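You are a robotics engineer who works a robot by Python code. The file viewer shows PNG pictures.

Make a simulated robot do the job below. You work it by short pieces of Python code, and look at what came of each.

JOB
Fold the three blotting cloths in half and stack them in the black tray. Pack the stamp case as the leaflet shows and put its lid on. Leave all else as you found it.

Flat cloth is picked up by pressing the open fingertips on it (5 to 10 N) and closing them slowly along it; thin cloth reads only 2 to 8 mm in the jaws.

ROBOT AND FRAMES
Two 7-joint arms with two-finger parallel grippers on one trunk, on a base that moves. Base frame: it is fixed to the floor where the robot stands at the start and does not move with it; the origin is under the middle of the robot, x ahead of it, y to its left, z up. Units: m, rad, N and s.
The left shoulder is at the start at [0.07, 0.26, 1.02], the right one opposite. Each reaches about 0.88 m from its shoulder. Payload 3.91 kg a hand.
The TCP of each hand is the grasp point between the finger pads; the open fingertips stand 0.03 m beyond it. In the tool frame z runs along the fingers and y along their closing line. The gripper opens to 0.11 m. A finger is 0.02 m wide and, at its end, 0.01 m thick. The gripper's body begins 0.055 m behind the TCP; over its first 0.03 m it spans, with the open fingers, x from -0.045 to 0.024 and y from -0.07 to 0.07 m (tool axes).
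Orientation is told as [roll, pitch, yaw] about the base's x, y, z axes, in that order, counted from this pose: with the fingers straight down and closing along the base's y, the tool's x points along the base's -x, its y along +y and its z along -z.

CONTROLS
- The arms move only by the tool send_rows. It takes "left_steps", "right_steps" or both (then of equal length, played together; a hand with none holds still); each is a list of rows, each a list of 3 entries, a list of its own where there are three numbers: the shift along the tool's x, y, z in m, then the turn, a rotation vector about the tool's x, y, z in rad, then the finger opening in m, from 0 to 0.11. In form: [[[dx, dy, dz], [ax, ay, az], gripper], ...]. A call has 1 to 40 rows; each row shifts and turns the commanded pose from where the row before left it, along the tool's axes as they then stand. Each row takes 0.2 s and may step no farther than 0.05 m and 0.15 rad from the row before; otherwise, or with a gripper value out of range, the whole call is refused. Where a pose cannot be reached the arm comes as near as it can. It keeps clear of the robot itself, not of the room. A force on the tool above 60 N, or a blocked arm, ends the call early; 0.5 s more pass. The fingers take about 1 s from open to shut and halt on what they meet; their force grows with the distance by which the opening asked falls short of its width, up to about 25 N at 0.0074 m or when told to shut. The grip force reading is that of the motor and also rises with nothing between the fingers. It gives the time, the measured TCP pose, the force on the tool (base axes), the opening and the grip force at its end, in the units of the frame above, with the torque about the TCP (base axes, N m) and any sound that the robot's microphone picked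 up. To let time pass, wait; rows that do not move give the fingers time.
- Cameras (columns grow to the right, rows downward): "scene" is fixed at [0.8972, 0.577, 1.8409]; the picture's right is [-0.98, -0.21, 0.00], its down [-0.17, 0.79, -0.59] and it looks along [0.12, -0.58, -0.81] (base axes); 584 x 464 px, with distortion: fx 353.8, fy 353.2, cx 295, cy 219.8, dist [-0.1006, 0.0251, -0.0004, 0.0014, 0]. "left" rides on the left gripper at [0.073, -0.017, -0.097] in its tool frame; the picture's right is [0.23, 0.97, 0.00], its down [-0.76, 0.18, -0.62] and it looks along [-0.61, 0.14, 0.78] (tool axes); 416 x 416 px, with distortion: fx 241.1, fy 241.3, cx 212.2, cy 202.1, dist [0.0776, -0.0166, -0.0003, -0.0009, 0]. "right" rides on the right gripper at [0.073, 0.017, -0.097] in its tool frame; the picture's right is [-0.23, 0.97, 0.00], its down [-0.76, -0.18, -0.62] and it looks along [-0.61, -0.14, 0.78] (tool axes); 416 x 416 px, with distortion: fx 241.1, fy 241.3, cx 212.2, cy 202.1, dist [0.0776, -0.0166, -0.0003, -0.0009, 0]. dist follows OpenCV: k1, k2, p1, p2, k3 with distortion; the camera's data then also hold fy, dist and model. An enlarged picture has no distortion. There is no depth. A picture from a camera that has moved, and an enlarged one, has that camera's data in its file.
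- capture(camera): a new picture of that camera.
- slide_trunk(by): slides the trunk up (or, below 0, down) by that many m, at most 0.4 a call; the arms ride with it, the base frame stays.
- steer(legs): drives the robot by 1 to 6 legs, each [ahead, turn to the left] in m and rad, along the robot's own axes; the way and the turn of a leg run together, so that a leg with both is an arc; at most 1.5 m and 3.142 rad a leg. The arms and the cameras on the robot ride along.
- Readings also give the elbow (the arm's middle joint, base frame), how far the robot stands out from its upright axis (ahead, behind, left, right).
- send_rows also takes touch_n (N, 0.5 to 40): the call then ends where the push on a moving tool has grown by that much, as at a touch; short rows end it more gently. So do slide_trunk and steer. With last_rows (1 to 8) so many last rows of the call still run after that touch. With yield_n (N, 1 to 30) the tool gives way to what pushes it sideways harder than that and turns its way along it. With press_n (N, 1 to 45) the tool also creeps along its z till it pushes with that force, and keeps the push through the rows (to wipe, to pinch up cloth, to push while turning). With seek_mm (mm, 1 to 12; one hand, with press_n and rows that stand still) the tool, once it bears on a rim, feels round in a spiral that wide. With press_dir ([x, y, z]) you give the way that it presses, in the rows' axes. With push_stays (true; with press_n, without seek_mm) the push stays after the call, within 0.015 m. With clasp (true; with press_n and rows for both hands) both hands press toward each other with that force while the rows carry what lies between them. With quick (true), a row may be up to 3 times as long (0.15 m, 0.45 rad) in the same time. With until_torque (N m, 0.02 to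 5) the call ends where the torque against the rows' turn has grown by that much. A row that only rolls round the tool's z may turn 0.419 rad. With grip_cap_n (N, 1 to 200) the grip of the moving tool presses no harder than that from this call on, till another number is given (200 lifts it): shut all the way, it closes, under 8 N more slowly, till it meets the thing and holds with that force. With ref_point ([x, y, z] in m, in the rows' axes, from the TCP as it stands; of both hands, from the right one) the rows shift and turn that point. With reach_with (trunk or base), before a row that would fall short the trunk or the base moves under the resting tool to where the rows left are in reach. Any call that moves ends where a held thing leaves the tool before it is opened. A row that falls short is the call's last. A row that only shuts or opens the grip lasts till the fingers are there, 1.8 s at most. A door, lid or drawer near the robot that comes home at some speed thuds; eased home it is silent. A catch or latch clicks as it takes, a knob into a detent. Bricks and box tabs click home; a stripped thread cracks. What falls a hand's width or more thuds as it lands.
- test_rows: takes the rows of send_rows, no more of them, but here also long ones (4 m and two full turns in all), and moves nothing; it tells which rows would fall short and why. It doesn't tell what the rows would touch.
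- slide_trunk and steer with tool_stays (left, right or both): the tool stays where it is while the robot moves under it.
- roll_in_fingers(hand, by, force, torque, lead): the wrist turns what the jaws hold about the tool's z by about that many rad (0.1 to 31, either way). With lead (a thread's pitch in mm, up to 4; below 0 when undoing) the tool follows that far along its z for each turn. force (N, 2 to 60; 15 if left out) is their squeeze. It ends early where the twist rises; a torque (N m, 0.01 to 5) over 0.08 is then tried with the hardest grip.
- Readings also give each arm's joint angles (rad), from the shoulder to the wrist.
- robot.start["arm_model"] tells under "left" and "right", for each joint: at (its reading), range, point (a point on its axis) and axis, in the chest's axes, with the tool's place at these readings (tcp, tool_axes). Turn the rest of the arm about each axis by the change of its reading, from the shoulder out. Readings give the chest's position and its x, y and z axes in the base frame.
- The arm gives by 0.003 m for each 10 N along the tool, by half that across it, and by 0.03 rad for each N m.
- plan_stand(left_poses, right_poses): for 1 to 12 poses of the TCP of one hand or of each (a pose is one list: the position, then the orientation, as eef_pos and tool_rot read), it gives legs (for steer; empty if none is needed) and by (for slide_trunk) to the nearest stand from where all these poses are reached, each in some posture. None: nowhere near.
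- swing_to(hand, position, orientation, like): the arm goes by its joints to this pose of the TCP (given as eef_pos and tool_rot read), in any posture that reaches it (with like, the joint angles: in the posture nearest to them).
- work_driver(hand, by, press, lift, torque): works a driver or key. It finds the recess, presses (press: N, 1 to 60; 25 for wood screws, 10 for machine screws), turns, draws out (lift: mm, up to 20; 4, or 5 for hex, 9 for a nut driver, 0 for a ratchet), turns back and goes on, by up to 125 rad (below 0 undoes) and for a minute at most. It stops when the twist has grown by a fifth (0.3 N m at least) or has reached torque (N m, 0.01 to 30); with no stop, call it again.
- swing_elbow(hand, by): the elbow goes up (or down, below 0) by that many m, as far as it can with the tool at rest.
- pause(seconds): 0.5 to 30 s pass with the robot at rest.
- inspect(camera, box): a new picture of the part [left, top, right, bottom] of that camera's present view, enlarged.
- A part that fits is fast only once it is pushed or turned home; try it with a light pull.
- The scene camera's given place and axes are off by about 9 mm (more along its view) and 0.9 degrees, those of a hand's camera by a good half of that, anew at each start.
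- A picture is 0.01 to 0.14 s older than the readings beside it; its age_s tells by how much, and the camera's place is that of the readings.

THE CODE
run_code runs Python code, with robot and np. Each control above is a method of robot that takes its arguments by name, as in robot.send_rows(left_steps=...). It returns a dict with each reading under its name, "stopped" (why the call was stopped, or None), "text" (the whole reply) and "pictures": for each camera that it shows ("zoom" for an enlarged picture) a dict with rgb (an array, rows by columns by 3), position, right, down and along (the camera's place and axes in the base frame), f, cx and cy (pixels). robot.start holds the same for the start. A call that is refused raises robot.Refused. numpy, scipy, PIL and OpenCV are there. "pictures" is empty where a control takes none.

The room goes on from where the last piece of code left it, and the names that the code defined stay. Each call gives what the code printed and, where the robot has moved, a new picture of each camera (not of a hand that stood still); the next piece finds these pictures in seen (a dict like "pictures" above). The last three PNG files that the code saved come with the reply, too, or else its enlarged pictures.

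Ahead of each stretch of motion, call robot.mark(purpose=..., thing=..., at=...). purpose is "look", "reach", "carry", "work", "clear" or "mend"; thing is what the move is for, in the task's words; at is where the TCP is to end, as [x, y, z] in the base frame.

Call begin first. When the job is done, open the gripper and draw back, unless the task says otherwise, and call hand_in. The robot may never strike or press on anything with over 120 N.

Request:
begin()

```text
The code runs in /workdir/runs/start0.
time: 0.0
left_eef_pos: [0.3826, 0.0596, 0.9701]
left_tool_rot: [0.002, 0.0, 0.002]
left_contact_force: [0.0, 0.0, 0.0]
left_torque: [0.0, 0.0, 0.0]
left_width: 0.11
left_gripper_force: 0.1
left_joint angles: [2.691, 0.051, -2.25, 2.107, -0.504, 0.71, -2.655]
left_elbow: [0.252, 0.255, 1.353]
right_eef_pos: [0.4974, -0.4172, 1.0492]
right_tool_rot: [-0.002, 0.0, 0.0]
right_contact_force: [0.0, 0.0, 0.0]
right_torque: [0.0, 0.0, 0.0]
right_width: 0.11
right_gripper_force: 0.0
right_joint angles: [2.716, 0.005, 2.559, 1.677, 0.464, 1.052, 3.011]
right_elbow: [0.25, -0.279, 1.354]
trunk travel left (down, up): [-0.53, 0.41]
robot x, y, heading: [-0.0013, 0.0022, 0.002]
stands out: [0.54, 0.28, 0.34, 0.49]
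chest position: [0.0001, -0.0001, 1.0198]
chest axes: [[1.0, 0.0, -0.0001], [0.0, 1.0, 0.0001], [0.0001, -0.0001, 1.0]]
at 0 s; pictures: scene, right, left
```

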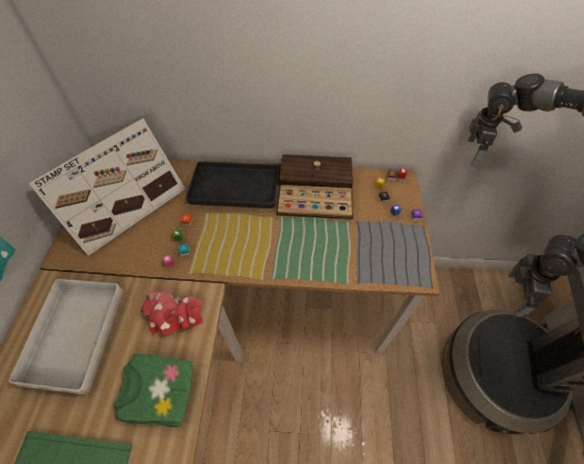

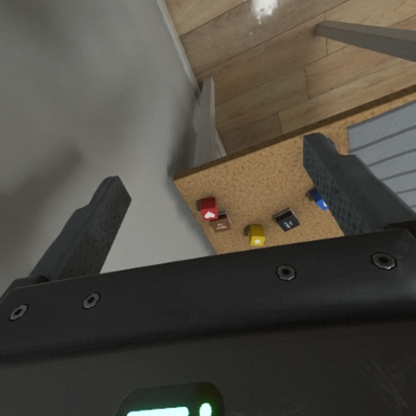

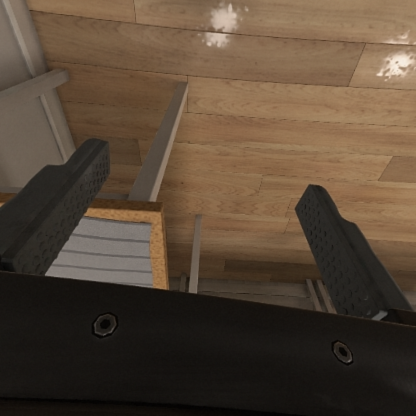

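```python
print(robot.start.keys())
print(robot.start['arm_model'])
from PIL import Image
import cv2
for k,v in robot.start['pictures'].items(): print(k,{a:b for a,b in v.items() if a!='rgb'})
r=robot.inspect(camera='scene',box=[20,110,190,260])
print(r['text'])
def sv(p,n): Image.fromarray(p['rgb']).save(n)
sv(r['pictures']['zoom'],'a.png')
print({a:b for a,b in r['pictures']['zoom'].items() if a!='rgb'})
r=robot.inspect(camera='scene',box=[265,140,435,230]);sv(r['pictures']['zoom'],'b.png')
r=robot.inspect(camera='scene',box=[140,150,290,290]);sv(r['pictures']['zoom'],'c.png')
```

```text
dict_keys(['stopped', 'text', 'time', 'left_eef_pos', 'left_tool_rot', 'left_contact_force', 'left_torque', 'left_width', 'left_gripper_force', 'left_joint angles', 'left_elbow', 'right_eef_pos', 'right_tool_rot', 'right_contact_force', 'right_torque', 'right_width', 'right_gripper_force', 'right_joint angles', 'right_elbow', 'trunk travel left (down, up)', 'robot x, y, heading', 'stands out', 'chest position', 'chest axes', 'pictures', 'arm_model'])
{'left': {'at': [2.69217, 0.05009, -2.25025, 2.10714, -0.50475, 0.71052, -2.65465], 'range': [[-1.15192, 2.96706], [-0.40143, 2.56563], [-2.56563, 2.56563], [0.03491, 2.51327], [-1.46608, 1.46608], [-2.00713, 2.00713], [-3.00197, 3.00197]], 'point': [[0.0699, 0.1879, 0.0001], [0.0699, 0.2603, 0.0001], [0.1191, 0.2659, 0.1022], [0.2521, 0.2551, 0.3331], [0.3377, 0.0832, 0.1992], [0.3824, 0.0597, 0.1404], [0.3824, 0.0597, 0.0854]], 'axis': [[0.0, -1.0, 0.0001], [-0.9007, 0.0, 0.4343], [-0.4338, -0.0501, -0.8996], [0.6871, 0.6275, -0.3663], [-0.6707, 0.354, -0.6517], [0.4664, 0.8846, 0.0006], [0.0003, -0.0008, 1.0]], 'slides': [False, False, False, False, False, False, False], 'tcp': [0.3824, 0.0598, -0.0496], 'tool_axes': [[-1.0, -0.0017,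 0.0003], [-0.0017, 1.0, 0.0008], [-0.0003, 0.0008, -1.0]]}, 'right': {'at': [2.71486, 0.00524, 2.55953, 1.67656, 0.46426, 1.05156, 3.01034], 'range': [[-1.15192, 2.96706], [-0.40143, 2.56563], [-2.56563, 2.56563], [0.03491, 2.51327], [-1.46608, 1.46608], [-2.00713, 2.00713], [-3.00197, 3.00197]], 'point': [[0.0699, -0.1877, 0.0001], [0.0699, -0.26, 0.0001], [0.1168, -0.2606, 0.1035], [0.25, -0.279, 0.3338], [0.4303, -0.4077, 0.2581], [0.497, -0.4166, 0.2197], [0.4971, -0.4167, 0.1647]], 'axis': [[0.0, -1.0, 0.0001], [0.9104, 0.0, -0.4137], [0.4137, -0.0051, 0.9104], [0.5023, 0.8353, -0.2236], [0.4915, -0.0631, 0.8686], [0.1306, 0.9914, -0.0019], [0.0005, -0.002, -1.0]], 'slides': [False, False, False, False, False, False, False], 'tcp': [0.4971, -0.417, 0.0297], 'tool_axes': [[-1.0, -0.0002, -0.0005], [-0.0002, 1.0, -0.002], [0.0005, -0.002, -1.0]]}}
scene {'position': array([0.8972, 0.577 , 1.8409]), 'right': array([-0.978 , -0.2085,  0.    ]), 'down': array([-0.1681,  0.7887, -0.5914]), 'along': array([ 0.1233, -0.5784, -0.8064]), 'f': 353.8, 'cx': 295.0, 'cy': 219.8, 'fy': 353.2, 'dist': array([-0.1006,  0.0251, -0.0004,  0.0014,  0.    ]), 'model': 'radial', 'age_s': 0.094}
right {'position': array([ 0.4252, -0.4002,  1.1467]), 'right': array([ 0.2261,  0.9741, -0.0017]), 'down': array([ 0.7629, -0.176 ,  0.6222]), 'along': array([ 0.6058, -0.1418, -0.7829]), 'f': 241.1, 'cx': 212.2, 'cy': 202.1, 'fy': 241.3, 'dist': array([ 0.0776, -0.0166, -0.0003, -0.0009,  0.    ]), 'model': 'radial', 'age_s': 0.046}
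left {'position': array([0.3099, 0.0423, 1.0677]), 'right': array([-0.2299,  0.9732,  0.002 ]), 'down': array([0.7624, 0.1789, 0.6219]), 'along': array([ 0.6048,  0.1444, -0.7831]), 'f': 241.1, 'cx': 212.2, 'cy': 202.1, 'fy': 241.3, 'dist': array([ 0.0776, -0.0166, -0.0003, -0.0009,  0.    ]), 'model': 'radial', 'age_s': 0.049}
2.87 times; it has an f, cx and cy of its own
{'position': array([0.8972, 0.577 , 1.8409]), 'right': array([-0.978 , -0.2085,  0.    ]), 'down': array([-0.1681,  0.7887, -0.5914]), 'along': array([ 0.1233, -0.5784, -0.8064]), 'f': 1017.1, 'cx': 868.7, 'cy': 338.4, 'age_s': 0.094}
at 0 s; pictures: a.png, b.png, c.png
```

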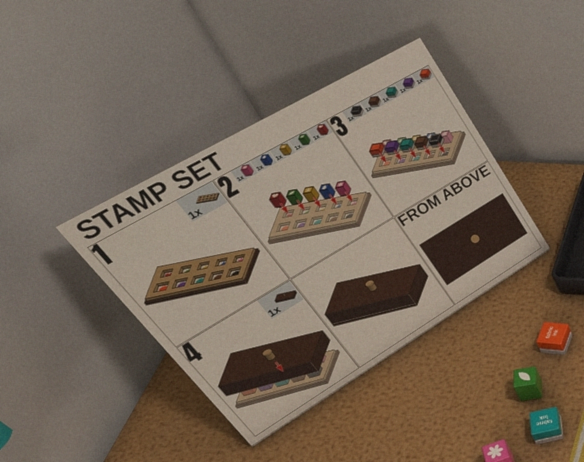

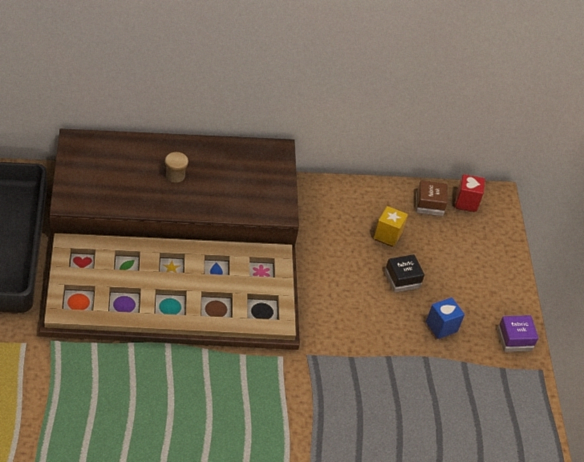

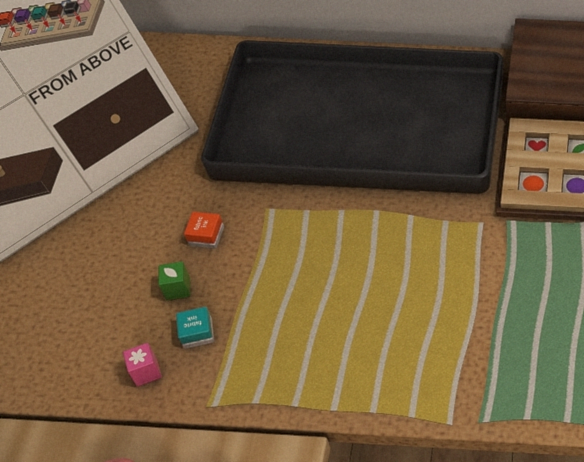

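```python
Z={}
def zoom(cam,box,n=None):
    r=robot.inspect(camera=cam,box=box); p=r['pictures']['zoom']
    if n: sv(p,n+'.png'); Z[n]=p
    return p
zoom('scene',[75,135,145,195],'a')
zoom('scene',[110,120,170,170],'b')
zoom('scene',[50,160,130,240],'c')
```

```text
at 0 s; pictures: a.png, b.png, c.png
```

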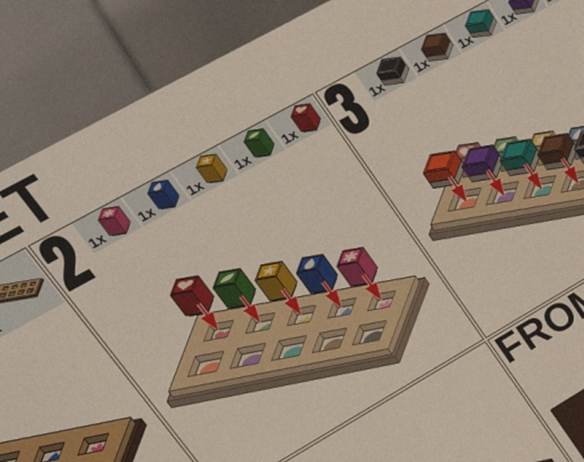

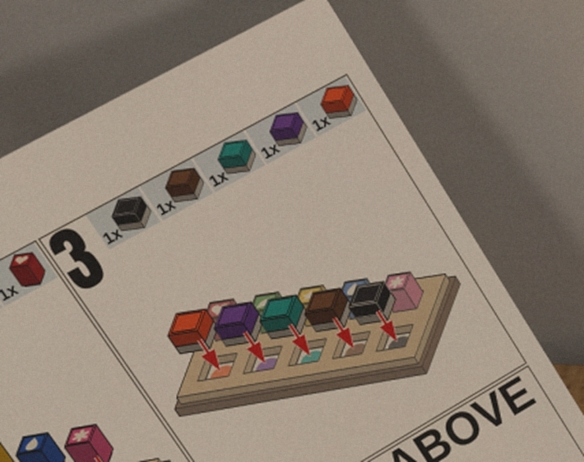

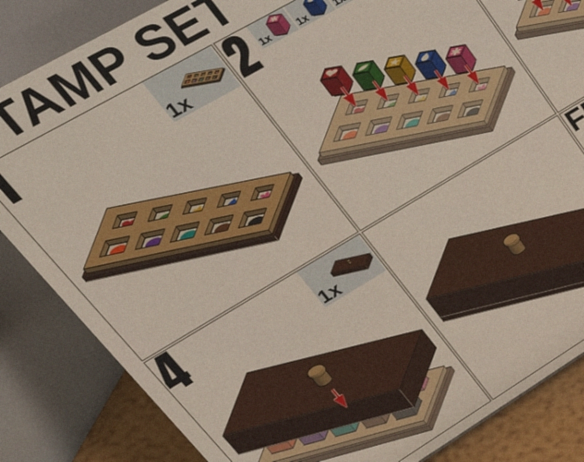

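```python
zoom('scene',[270,145,365,222],'case')
zoom('scene',[360,160,435,222],'g1')
zoom('scene',[145,205,215,275],'g2')
```

```text
at 0 s; pictures: case.png, g1.png, g2.png
```

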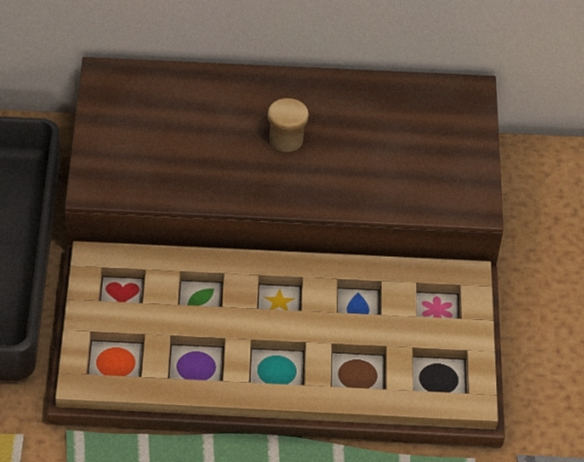

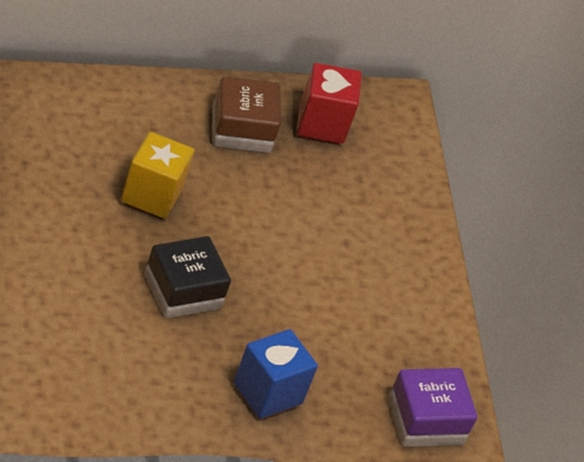

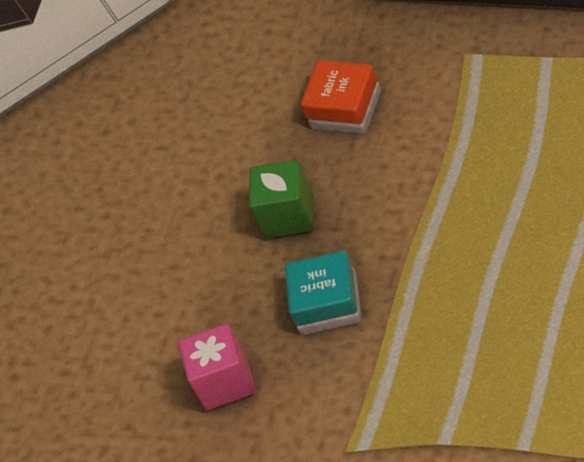

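```python
from scipy.spatial.transform import Rotation as Rot
from scipy.optimize import least_squares
np.set_printoptions(precision=4,suppress=True,linewidth=160)
def ray(p,u,v):
    fx=p['f'];fy=p.get('fy',fx)
    if 'dist' in p and p['dist'] is not None:
        K=np.array([[fx,0,p['cx']],[0,fy,p['cy']],[0,0,1.]])
        x,y=cv2.undistortPointsIter(np.array([[[u,v]]],float),K,np.array(p['dist']),None,None,(3,100,1e-10))[0,0]
    else: x=(u-p['cx'])/fx;y=(v-p['cy'])/fy
    d=x*np.array(p['right'])+y*np.array(p['down'])+np.array(p['along'])
    return np.array(p['position']),d/np.linalg.norm(d)
def onz(p,u,v,z):
    o,d=ray(p,u,v); return o+d*(z-o[2])/d[2]
def proj(p,X):
    X=np.atleast_2d(np.array(X,float))-p['position']
    c=np.stack([X@p['right'],X@p['down'],X@p['along']],1)
    x=c[:,0]/c[:,2];y=c[:,1]/c[:,2]
    if 'dist' in p:
        k1,k2,p1,p2,k3=p['dist'];r2=x*x+y*y;s=1+k1*r2+k2*r2**2+k3*r2**3
        x,y=x*s+2*p1*x*y+p2*(r2+2*x*x),y*s+p1*(r2+2*y*y)+2*p2*x*y
    return np.stack([x*p['f']+p['cx'],y*p.get('fy',p['f'])+p['cy']],1)
def tri(*obs):
    A=np.zeros((3,3));b=np.zeros(3);rs=[ray(*o) for o in obs]
    for o,d in rs:
        M=np.eye(3)-np.outer(d,d);A+=M;b+=M@o
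    X=np.linalg.solve(A,b)
    return X,[round(float(np.linalg.norm(np.cross(X-o,d))),4) for o,d in rs]
S0=robot.start['pictures']
zoom('right',[165,140,345,290],'r0')
zoom('left',[40,170,200,310],'l0')
zoom('scene',[340,150,460,310],'s0')
for n in ['r0','l0','s0']: print(Z[n]['rgb'].shape)
```

```text
(416, 416, 3)
(416, 416, 3)
(462, 584, 3)
at 0 s; pictures: r0.png, l0.png, s0.png
```

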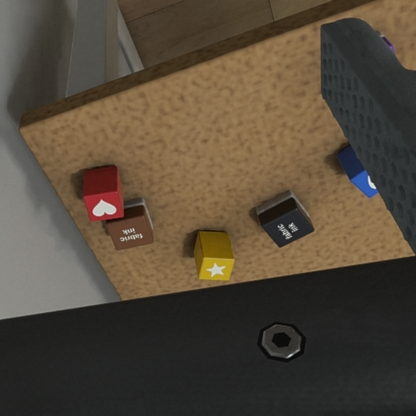

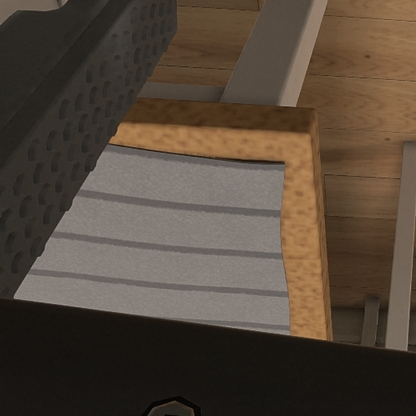

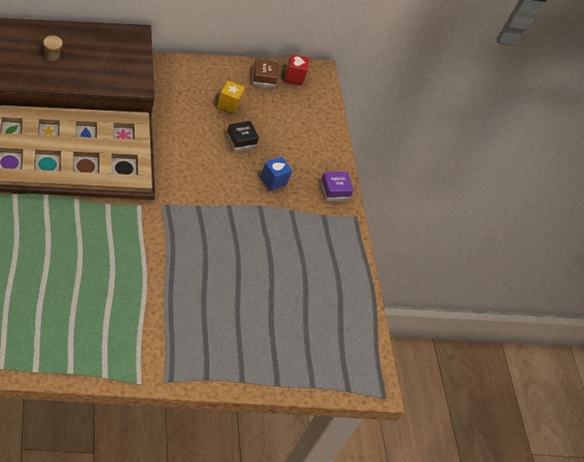

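```python
print('back corner',tri((Z['r0'],20,128),(Z['g1'],429,79)))
print('front corner',tri((Z['l0'],318,131),(Z['s0'],402,406)))
print('cloth corner',tri((Z['l0'],285,164),(Z['s0'],385,398)))
print('star',tri((Z['r0'],216,269),(Z['g1'],164,154)))
print('heart',tri((Z['r0'],104,208),(Z['g1'],336,80)))
print('black',tri((Z['r0'],289,230),(Z['g1'],191,262)))
print('brown',tri((Z['r0'],131,235),(Z['g1'],251,98)))
zoom('scene',[20,140,260,330],'s1');zoom('scene',[0,240,260,464],'s2');zoom('scene',[180,190,440,310],'s3')
```

```text
back corner (array([ 0.6248, -0.5116,  0.8111]), [0.0017, 0.0017])
front corner (array([0.5445, 0.0232, 0.8077]), [0.0046, 0.0046])
cloth corner (array([0.5652, 0.0135, 0.8114]), [0.0008, 0.0008])
star (array([ 0.7677, -0.3942,  0.8418]), [0.0011, 0.0011])
heart (array([ 0.6822, -0.4641,  0.8454]), [0.0015, 0.0015])
black (array([ 0.7483, -0.3339,  0.8303]), [0.0021, 0.0021])
brown (array([ 0.7238, -0.453 ,  0.8337]), [0.0013, 0.0013])
at 0 s; pictures: s1.png, s2.png, s3.png
```

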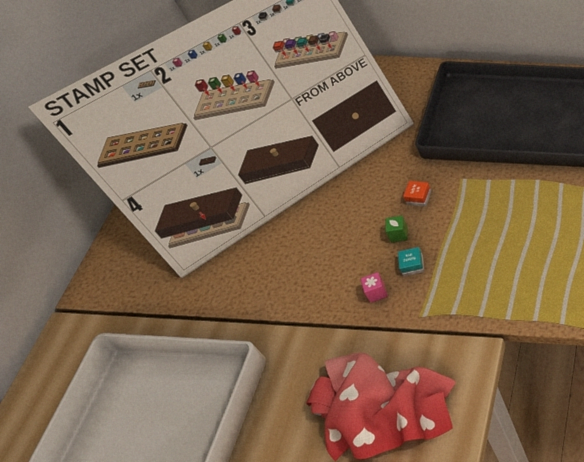

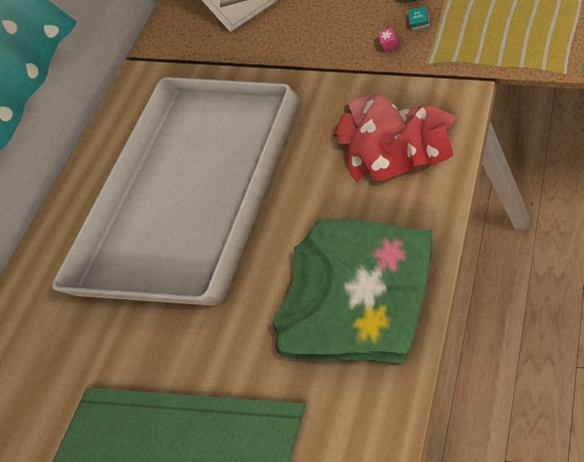

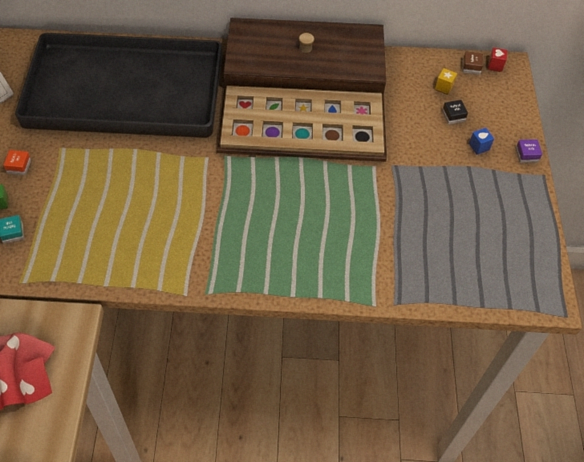

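```python
def ortho(p,x0,x1,y0,y1,z,res,n=None,grid=0.1,M=None):
    # image right=-x , down=+y 
    xs=np.arange(x1,x0,-res);ys=np.arange(y0,y1,res)
    X,Y=np.meshgrid(xs,ys);P=np.stack([X.ravel(),Y.ravel(),np.full(X.size,z)],1)
    if M is not None: P=M(P)
    uv=proj(p,P).astype(np.float32)
    im=cv2.remap(p['rgb'],uv[:,0].reshape(X.shape),uv[:,1].reshape(X.shape),cv2.INTER_CUBIC)
    im=np.ascontiguousarray(im)
    if grid:
        o=im.copy()
        for gx in np.arange(np.ceil(x0/grid),x1/grid)*grid:
            c=int(round((x1-gx)/res));cv2.line(o,(c,0),(c,im.shape[0]),(0,255,255),1);cv2.putText(im,'%.2f'%gx,(c+2,12),0,0.4,(255,255,255),1)
        for gy in np.arange(np.ceil(y0/grid),y1/grid)*grid:
            c=int(round((gy-y0)/res));cv2.line(o,(0,c),(im.shape[1],c),(0,255,255),1);cv2.putText(im,'%.2f'%gy,(2,c-2),0,0.4,(255,255,255),1)
        im=cv2.addWeighted(im,0.7,o,0.3,0)
    if n: Image.fromarray(im).save(n+'.png')
    return im
ortho(S0['scene'],0.3,2.0,-0.6,0.9,0.81,0.0017,'o')
ortho(S0['scene'],-0.5,2.0,-0.8,1.2,0.0,0.003,'o2',grid=0.2)
z=0.81
print('wood table edge',onz(Z['s2'],494,83,z),onz(Z['s2'],424,460,z),onz(Z['s2'],127,59,z))
print('cork',onz(Z['s3'],582,326,z),onz(Z['s3'],102,303,z),onz(Z['s1'],56,310,z))
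```

```text
wood table edge [1.2236 0.1372 0.81  ] [1.1413 0.6486 0.81  ] [1.873  0.2283 0.81  ]
cork [0.5438 0.0234 0.81  ] [1.2233 0.1316 0.81  ] [1.8737 0.2268 0.81  ]
at 0 s; pictures: o.png, o2.png
```

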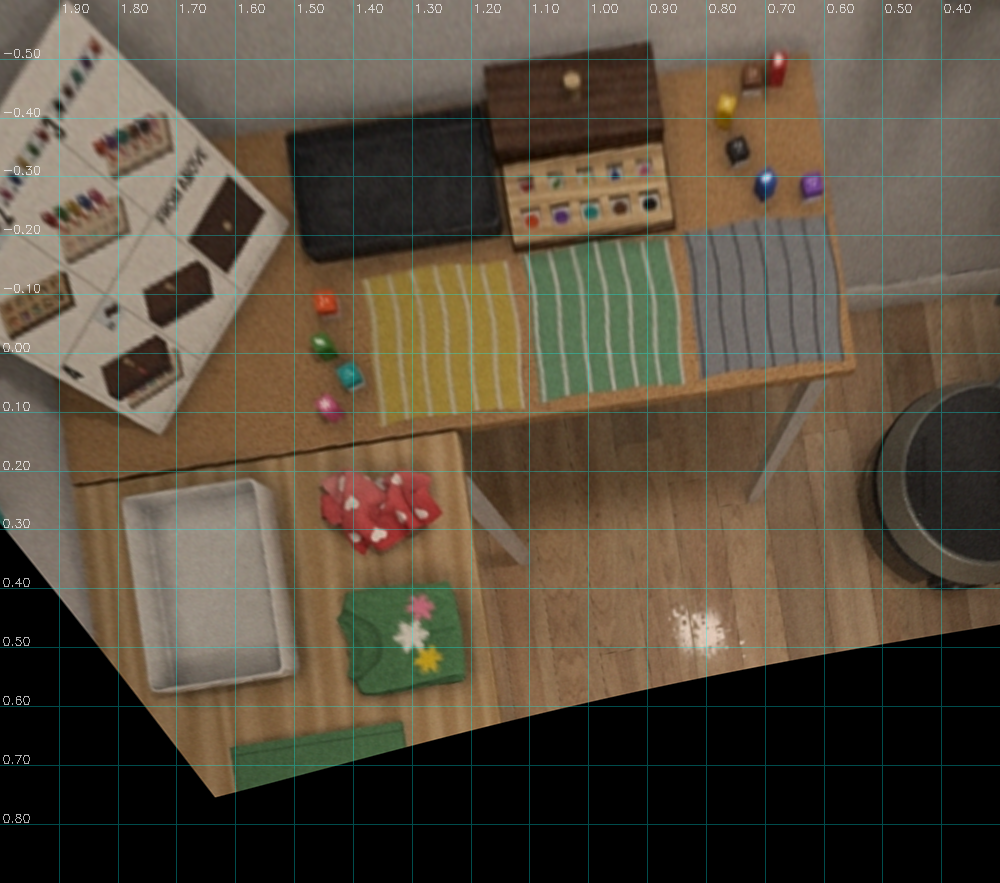

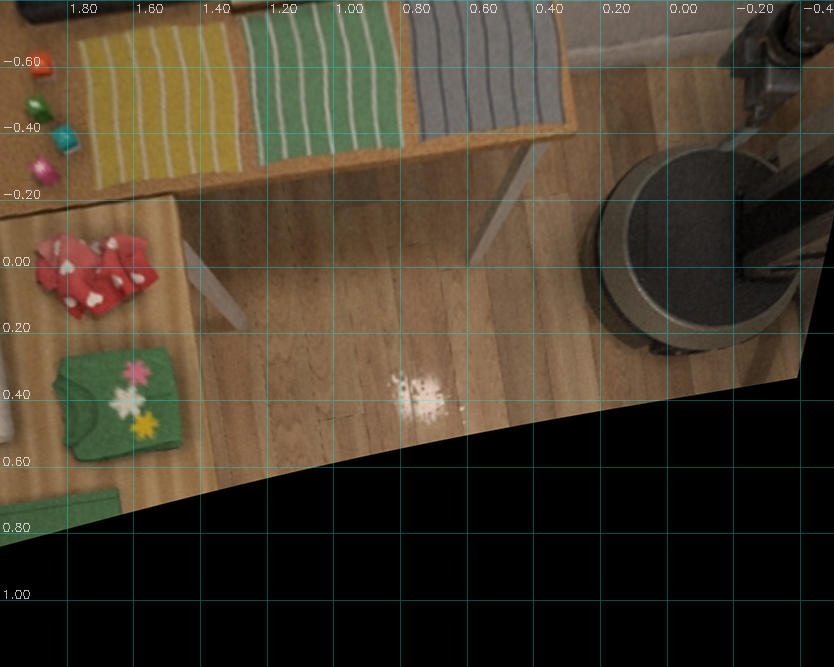

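```python
zoom('scene',[400,200,584,464],'rb')
TH=np.radians(8.75);O=np.array([0.544,0.023,0]);EU=np.array([np.cos(TH),np.sin(TH),0]);EV=np.array([np.sin(TH),-np.cos(TH),0]);EZ=np.array([0,0,1.])
def W(u,v,z): return O+u*EU+v*EV+z*EZ
def T(P): P=np.array(P,float)-O; return np.stack([P@EU,P@EV,P[...,2]],-1)
def orthoT(p,u0,u1,v0,v1,z,res,n=None,grid=0.05):
    us=np.arange(u1,u0,-res);vs=np.arange(v1,v0,-res)
    U,V=np.meshgrid(us,vs);P=O+U.reshape(-1,1)*EU+V.reshape(-1,1)*EV+z*EZ
    uv=proj(p,P).astype(np.float32)
    bad=((P-p['position'])@p['along'])<0.3*np.linalg.norm(P-p['position'],axis=1)
    uv[bad]=-100
    im=np.ascontiguousarray(cv2.remap(p['rgb'],uv[:,0].reshape(U.shape),uv[:,1].reshape(U.shape),cv2.INTER_CUBIC))
    if grid:
        o=im.copy()
        for g in np.arange(np.ceil(u0/grid),u1/grid)*grid:
            c=int(round((u1-g)/res));cv2.line(o,(c,0),(c,im.shape[0]),(0,255,255),1)
            for q in (im,o):cv2.putText(q,'%.2f'%g,(c+2,12),0,0.4,(255,255,255),1)
        for g in np.arange(np.ceil(v0/grid),v1/grid)*grid:
            c=int(round((v1-g)/res));cv2.line(o,(0,c),(im.shape[1],c),(0,255,255),1)
            for q in (im,o):cv2.putText(q,'%.2f'%g,(2,c-2),0,0.4,(255,255,255),1)
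        im=cv2.addWeighted(im,0.75,o,0.25,0)
    if n: Image.fromarray(im).save(n+'.png')
    return im
zoom('scene',[150,140,445,300],'all')
orthoT(Z['all'],-0.03,1.0,-0.05,0.62,0.81,0.001,'o')
print(T(onz(S0['scene'],440,268,0)),T(onz(S0['scene'],510,270,0)),T(onz(S0['scene'],381,351,0)),T(onz(S0['scene'],240,361,0)))
for nm,p in [('tray rim',[(Z['s3'],43,33),(Z['s3'],224,39),(Z['s3'],213,128),(Z['s3'],17,121)])]:
    print([T(onz(*q,0.835)) for q in p])
```

```text
[-0.3719  0.5471  0.    ] [-0.8061  0.5519 -0.    ] [0.0212 0.0415 0.    ] [ 0.7384 -0.0489  0.    ]
[array([0.8838, 0.5129, 0.835 ]), array([0.5529, 0.5165, 0.835 ]), array([0.5539, 0.3093, 0.835 ]), array([0.8815, 0.3055, 0.835 ])]
at 0 s; pictures: rb.png, all.png, o.png
```

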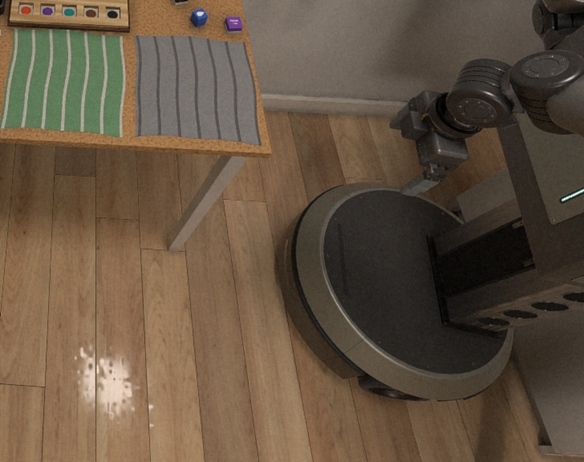

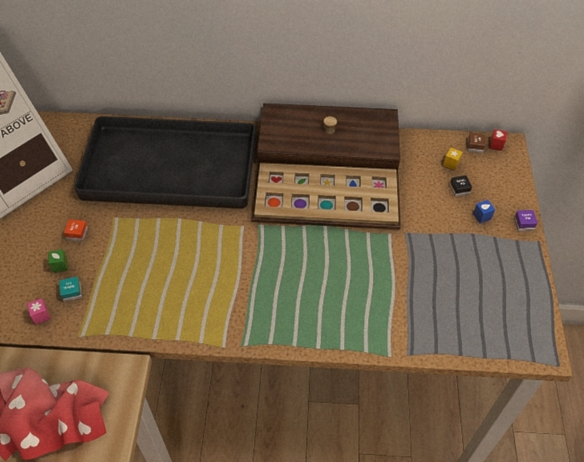

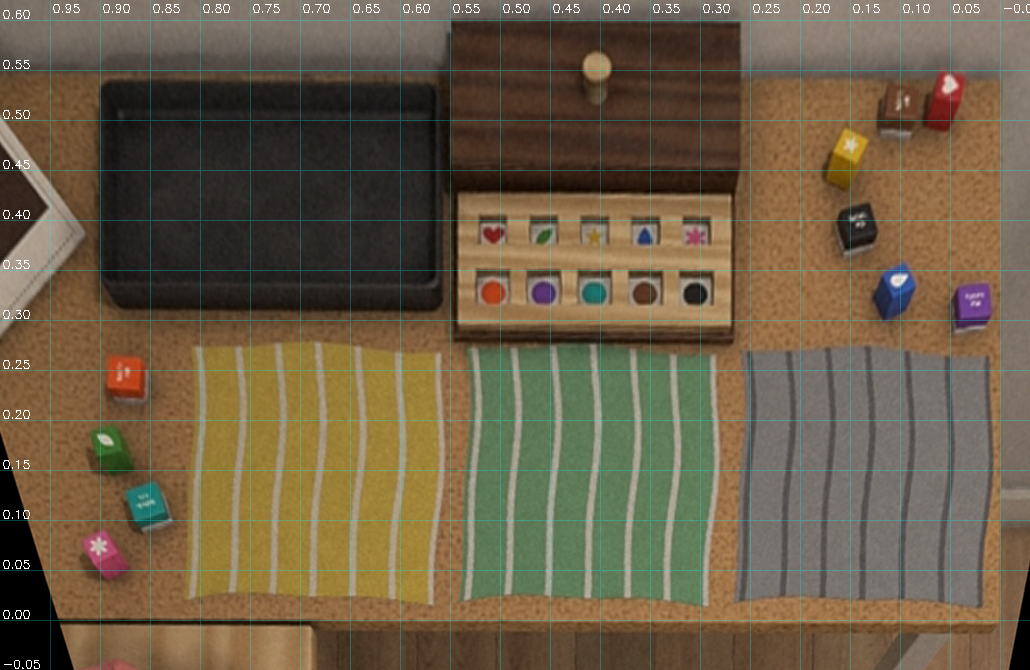

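```python
zoom('scene',[490,220,584,380],'rb2')
zoom('scene',[185,205,280,290],'cy');zoom('scene',[265,208,360,292],'cg');zoom('scene',[348,212,443,297],'ck');zoom('scene',[180,150,290,220],'tray')
AM=robot.start['arm_model']
def fk(h,q):
    m=AM[h];R=np.eye(3);t=np.zeros(3);pts=[]
    for i in range(7):
        a=np.array(m['axis'][i]);a=a/np.linalg.norm(a);p=np.array(m['point'][i])
        pts.append(R@p+t)
        Ri=Rot.from_rotvec(a*(q[i]-m['at'][i])).as_matrix()
        t=R@(p-Ri@p)+t;R=R@Ri
    return R@np.array(m['tcp'])+t,R@np.array(m['tool_axes']).T,pts
R0=np.diag([-1.,1,-1])
def rpy2R(r): return Rot.from_euler('xyz',r).as_matrix()@R0
def R2rpy(R): return Rot.from_matrix(R@R0).as_euler('xyz')
def Rtool(yaw=0,tilt=0,side=0):
    # yaw(deg, ccw) from facing the table; tilt>0 fingers point away from the camera side
    return Rot.from_euler('z',TH-np.pi/2+np.radians(yaw)).as_matrix()@Rot.from_euler('y',-np.radians(tilt)).as_matrix()@Rot.from_euler('x',np.radians(side)).as_matrix()@R0
def ik(h,P,R,stand,q0):
    u,v,hd,zc=stand;C=W(u,v,zc);Rc=Rot.from_euler('z',TH-np.pi/2+np.radians(hd)).as_matrix()
    Pl=Rc.T@(P-C);Rl=Rc.T@R;rg=np.array(AM[h]['range'])
    q0=np.clip(q0,rg[:,0]+0.051,rg[:,1]-0.051)
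    def f(q):
        p,r,_=fk(h,q);return np.r_[p-Pl,0.2*Rot.from_matrix(r@Rl.T).as_rotvec(),0.002*(q-q0)]
    s=least_squares(f,q0,bounds=(rg[:,0]+0.05,rg[:,1]-0.05),max_nfev=60)
    return s.x,np.linalg.norm(s.fun[:6])
tests={'left':[((.23,.255,.84),0,0),((.23,.2,1.12),0,35),((.5,.255,.84),0,0),((.78,.255,.84),0,0),((.81,.475,1.1),0,35),((.81,.35,.97),0,30),((.81,.475,.85),0,15),((.9,.05,.85),0,0),((.305,.375,.86),0,0),((.41,.32,.86),0,0)],
'right':[((.04,.255,.84),0,0),((.04,.2,1.12),0,35),((.31,.255,.84),0,0),((.59,.255,.84),0,0),((.62,.475,1.1),0,35),((.62,.35,.97),0,30),((.62,.475,.85),0,15),((.055,.5,.85),0,0),((.51,.375,.86),0,0),((.405,.48,.9),0,0)]}
for stand in [(0.40,-0.18,12,1.12),(0.41,-0.2,10,1.10),(0.41,-0.16,10,1.10)]:
  print(stand)
  for h in tests:
    q=np.array(AM[h]['at']);out=[]
    for p,y,t in tests[h]:
        q,e=ik(h,W(*p),Rtool(y,t),stand,q);out.append(e)
        if stand[2]==12: print('   ',p,q)
    print(h,np.array(out))
```

```text
(0.4, -0.18, 12, 1.12)
    (0.23, 0.255, 0.84) [ 1.6806 -0.3514 -1.7705  1.4983 -1.0483  0.0472 -2.952 ]
    (0.23, 0.2, 1.12) [ 2.6328 -0.3514 -1.6115  1.735  -0.9695  0.2767 -2.65  ]
    (0.5, 0.255, 0.84) [ 2.0878 -0.195  -2.3792  1.8506 -0.5853  0.2777 -2.952 ]
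    (0.78, 0.255, 0.84) [ 2.0859  0.265  -2.5156  2.1641 -0.8881 -0.1329 -2.952 ]
    (0.81, 0.475, 1.1) [ 2.4119  0.2141 -2.5156  1.729  -0.7726 -0.135  -2.952 ]
    (0.81, 0.35, 0.97) [ 2.3028  0.3138 -2.5156  2.1516 -0.9032 -0.4165 -2.952 ]
    (0.81, 0.475, 0.85) [ 1.9618  0.1581 -2.5156  1.5625 -0.7961 -0.1548 -2.952 ]
    (0.9, 0.05, 0.85) [ 1.9037  0.7418 -2.3516  2.4633 -1.4161 -0.2453 -2.952 ]
    (0.305, 0.375, 0.86) [ 1.926  -0.3514 -2.1791  1.3075 -0.6373  0.4062 -2.952 ]
    (0.41, 0.32, 0.86) [ 2.0577 -0.3514 -2.3335  1.4939 -0.603   0.4924 -2.952 ]
left [0.0813 0.0563 0.0001 0.0929 0.131  0.0946 0.1487 0.1105 0.0742 0.0137]
    (0.04, 0.255, 0.84) [ 2.2284  0.2122  2.5088  2.288   0.3729 -0.0188  2.782 ]
    (0.04, 0.2, 1.12) [ 2.9171 -0.1818  1.7901  2.4633  0.8265  0.4425  2.5161]
    (0.31, 0.255, 0.84) [ 2.0621 -0.3514  2.5156  2.4544  1.0396 -0.2791  2.952 ]
    (0.59, 0.255, 0.84) [ 1.9005 -0.3514  2.5156  2.1379  1.4161 -0.21    2.952 ]
    (0.62, 0.475, 1.1) [ 2.216  -0.3514  2.5156  1.6293  1.4006 -0.4703  2.952 ]
    (0.62, 0.35, 0.97) [ 2.108  -0.3514  2.5156  1.8987  1.4161 -0.3508  2.952 ]
    (0.62, 0.475, 0.85) [ 1.7594 -0.3514  2.5156  1.4713  1.3231 -0.5594  2.952 ]
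    (0.055, 0.5, 0.85) [2.0526 0.1723 2.5156 1.5278 0.5526 0.4054 2.952 ]
    (0.51, 0.375, 0.86) [ 1.9293 -0.3514  2.5156  1.9947  1.3932 -0.3374  2.952 ]
    (0.405, 0.48, 0.9) [ 2.1117 -0.3514  2.5156  1.8592  1.016  -0.122   2.952 ]
right [0.     0.0381 0.0811 0.2689 0.271  0.2806 0.2691 0.0585 0.2117 0.1813]
(0.41, -0.2, 10, 1.1)
left [0.0797 0.0547 0.0001 0.0925 0.134  0.0956 0.1493 0.1096 0.0736 0.0125]
right [0.     0.014  0.0866 0.2716 0.2759 0.2825 0.2747 0.0679 0.218  0.1886]
(0.41, -0.16, 10, 1.1)
left [0.0733 0.0522 0.     0.0807 0.1237 0.0849 0.1369 0.1204 0.0602 0.    ]
right [0.     0.0319 0.0803 0.2743 0.2777 0.2907 0.2724 0.0526 0.2136 0.1784]
at 0 s; pictures: cg.png, ck.png, tray.png
```

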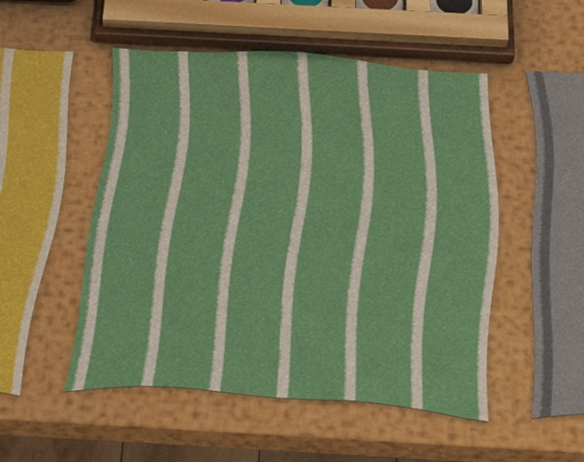

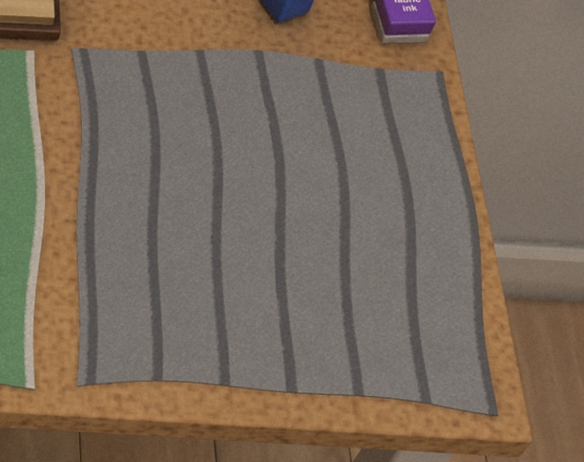

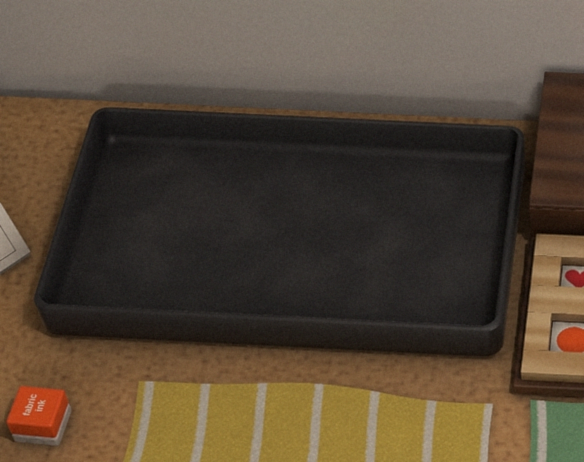

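```python
def Rtool(yaw=0,lean=0,side=0):
    # yaw(deg, ccw from above; 0: camera on robot side). lean>0: fingers point to +V ; side>0: fingers point to +U
    return Rot.from_rotvec(EU*-np.radians(lean)).as_matrix()@Rot.from_rotvec(EV*np.radians(side)).as_matrix()@Rot.from_euler('z',TH-np.pi/2+np.radians(yaw)).as_matrix()@R0
print(Rtool(0,20)[:,2]@EV,Rtool(0,0,20)[:,2]@EU)
def ik(h,P,R,stand,q0,w=0.001,cen=0.0005):
    u,v,hd,zc=stand;C=W(u,v,zc);Rc=Rot.from_euler('z',TH-np.pi/2+np.radians(hd)).as_matrix()
    Pl=Rc.T@(P-C);Rl=Rc.T@R;rg=np.array(AM[h]['range']);mid=rg.mean(1);hw=(rg[:,1]-rg[:,0])/2
    q0=np.clip(q0,rg[:,0]+0.031,rg[:,1]-0.031)
    def f(q):
        p,r,_=fk(h,q);return np.r_[p-Pl,0.2*Rot.from_matrix(r@Rl.T).as_rotvec(),w*(q-q0),cen*8*((q-mid)/hw)**5]
    s=least_squares(f,q0,bounds=(rg[:,0]+0.03,rg[:,1]-0.03),max_nfev=40)
    return s.x,np.linalg.norm(s.fun[:6])
stand=(0.40,-0.18,10,1.12)
for yaw in (180,0):
  for h in tests:
    q=np.array(AM[h]['at']);sg=1 if h=='left' else -1
    q=np.array([2.3,0.6,-2.0*sg,1.8,-0.5*sg,0.5,0 if yaw else -2.3])
    print(yaw,h)
    for p,y,t in tests[h]:
        q,e=ik(h,W(*p),Rtool(yaw,t),stand,q)
        print('   ',p,t,np.round(q,2),round(e,4))
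```

```text
0.3420201433256686 0.3420201433256686
180 left
    (0.23, 0.255, 0.84) 0 [ 1.53 -0.37 -1.6   1.34 -1.3  -0.05 -0.04] 0.0625
    (0.23, 0.2, 1.12) 35 [ 2.63 -0.37 -1.62  1.71 -1.02  0.29  0.5 ] 0.0463
    (0.5, 0.255, 0.84) 0 [ 1.85  0.01 -2.02  1.85 -1.07  0.15  0.07] 0.0
    (0.78, 0.255, 0.84) 0 [ 1.87  0.68 -2.12  1.92 -1.16  0.1  -0.55] 0.0
    (0.81, 0.475, 1.1) 35 [ 2.13  0.55 -1.96  1.31 -1.09  0.13 -0.92] 0.0
    (0.81, 0.35, 0.97) 30 [ 2.02  0.83 -1.95  1.92 -1.1  -0.15 -0.67] 0.0
    (0.81, 0.475, 0.85) 15 [ 1.69  0.4  -1.96  0.98 -1.09  0.17 -1.1 ] 0.0
    (0.9, 0.05, 0.85) 0 [ 2.15  1.37 -2.27  2.39 -1.4  -0.02 -0.77] 0.0002
    (0.305, 0.375, 0.86) 0 [ 1.64 -0.37 -1.7   0.97 -1.3   0.12 -0.38] 0.044
    (0.41, 0.32, 0.86) 0 [ 1.83 -0.25 -1.98  1.37 -1.16  0.34 -0.11] 0.0001
180 right
    (0.04, 0.255, 0.84) 0 [ 1.94 -0.1   2.11  2.26  0.96 -0.01 -0.31] 0.0001
    (0.04, 0.2, 1.12) 35 [ 2.94 -0.2   1.87  2.48  0.8   0.39 -0.61] 0.0314
    (0.31, 0.255, 0.84) 0 [ 2.08 -0.37  2.54  2.24  1.   -0.01  0.12] 0.0757
    (0.59, 0.255, 0.84) 0 [ 1.39 -0.37  2.54  0.06  1.44  0.66  1.94] 0.1476
    (0.62, 0.475, 1.1) 35 [ 1.95 -0.37  2.54  0.06  1.31  0.82  1.83] 0.0838
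    (0.62, 0.35, 0.97) 30 [ 1.73 -0.37  2.54  0.06  1.44  0.72  1.92] 0.1528
    (0.62, 0.475, 0.85) 15 [ 1.51 -0.37  2.54  0.06  1.06  0.79  1.65] 0.0693
    (0.055, 0.5, 0.85) 0 [1.79 0.02 2.12 1.15 1.14 0.42 0.54] 0.0
    (0.51, 0.375, 0.86) 0 [ 1.51 -0.37  2.54  0.09  1.44  0.94  1.96] 0.0573
    (0.405, 0.48, 0.9) 0 [ 1.77 -0.37  2.22  0.62  1.44  0.59  1.53] 0.0119
0 left
    (0.23, 0.255, 0.84) 0 [ 1.68 -0.37 -1.77  1.45 -1.1   0.07 -2.97] 0.0668
    (0.23, 0.2, 1.12) 35 [ 2.63 -0.37 -1.62  1.71 -1.02  0.29 -2.64] 0.0463
    (0.5, 0.255, 0.84) 0 [ 2.03 -0.11 -2.29  1.88 -0.72  0.23 -2.97] 0.0003
    (0.78, 0.255, 0.84) 0 [ 2.09  0.31 -2.54  2.18 -0.89 -0.13 -2.97] 0.0879
    (0.81, 0.475, 1.1) 35 [ 2.43  0.25 -2.54  1.75 -0.78 -0.14 -2.97] 0.1265
    (0.81, 0.35, 0.97) 30 [ 2.32  0.36 -2.54  2.18 -0.91 -0.41 -2.97] 0.0904
    (0.81, 0.475, 0.85) 15 [ 1.97  0.2  -2.54  1.58 -0.79 -0.15 -2.97] 0.1428
    (0.9, 0.05, 0.85) 0 [ 1.91  0.81 -2.35  2.48 -1.44 -0.24 -2.97] 0.1072
    (0.305, 0.375, 0.86) 0 [ 1.93 -0.37 -2.22  1.26 -0.66  0.46 -2.97] 0.0592
    (0.41, 0.32, 0.86) 0 [ 2.06 -0.36 -2.37  1.47 -0.62  0.54 -2.97] 0.0003
0 right
    (0.04, 0.255, 0.84) 0 [ 1.53 -0.33  1.62  2.08  1.44  0.06 -2.97] 0.0563
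    (0.04, 0.2, 1.12) 35 [ 2.44 -0.37  1.43  2.24  1.44  0.59 -2.97] 0.1223
    (0.31, 0.255, 0.84) 0 [ 2.08 -0.37  2.54  2.21  1.    0.02 -2.97] 0.0759
    (0.59, 0.255, 0.84) 0 [ 1.39 -0.37  2.54  0.06  1.44  0.66 -1.2 ] 0.1475
    (0.62, 0.475, 1.1) 35 [ 1.95 -0.37  2.54  0.06  1.31  0.82 -1.31] 0.0838
    (0.62, 0.35, 0.97) 30 [ 1.73 -0.37  2.54  0.06  1.44  0.72 -1.22] 0.1527
    (0.62, 0.475, 0.85) 15 [ 1.51 -0.37  2.54  0.06  1.06  0.79 -1.49] 0.0693
    (0.055, 0.5, 0.85) 0 [ 1.77  0.02  2.06  1.13  1.2   0.38 -2.57] 0.0001
    (0.51, 0.375, 0.86) 0 [ 1.51 -0.37  2.54  0.09  1.44  0.94 -1.19] 0.0572
    (0.405, 0.48, 0.9) 0 [ 1.77 -0.37  2.22  0.62  1.44  0.59 -1.61] 0.0118
at 0 s; pictures: none, as the robot has not moved
```

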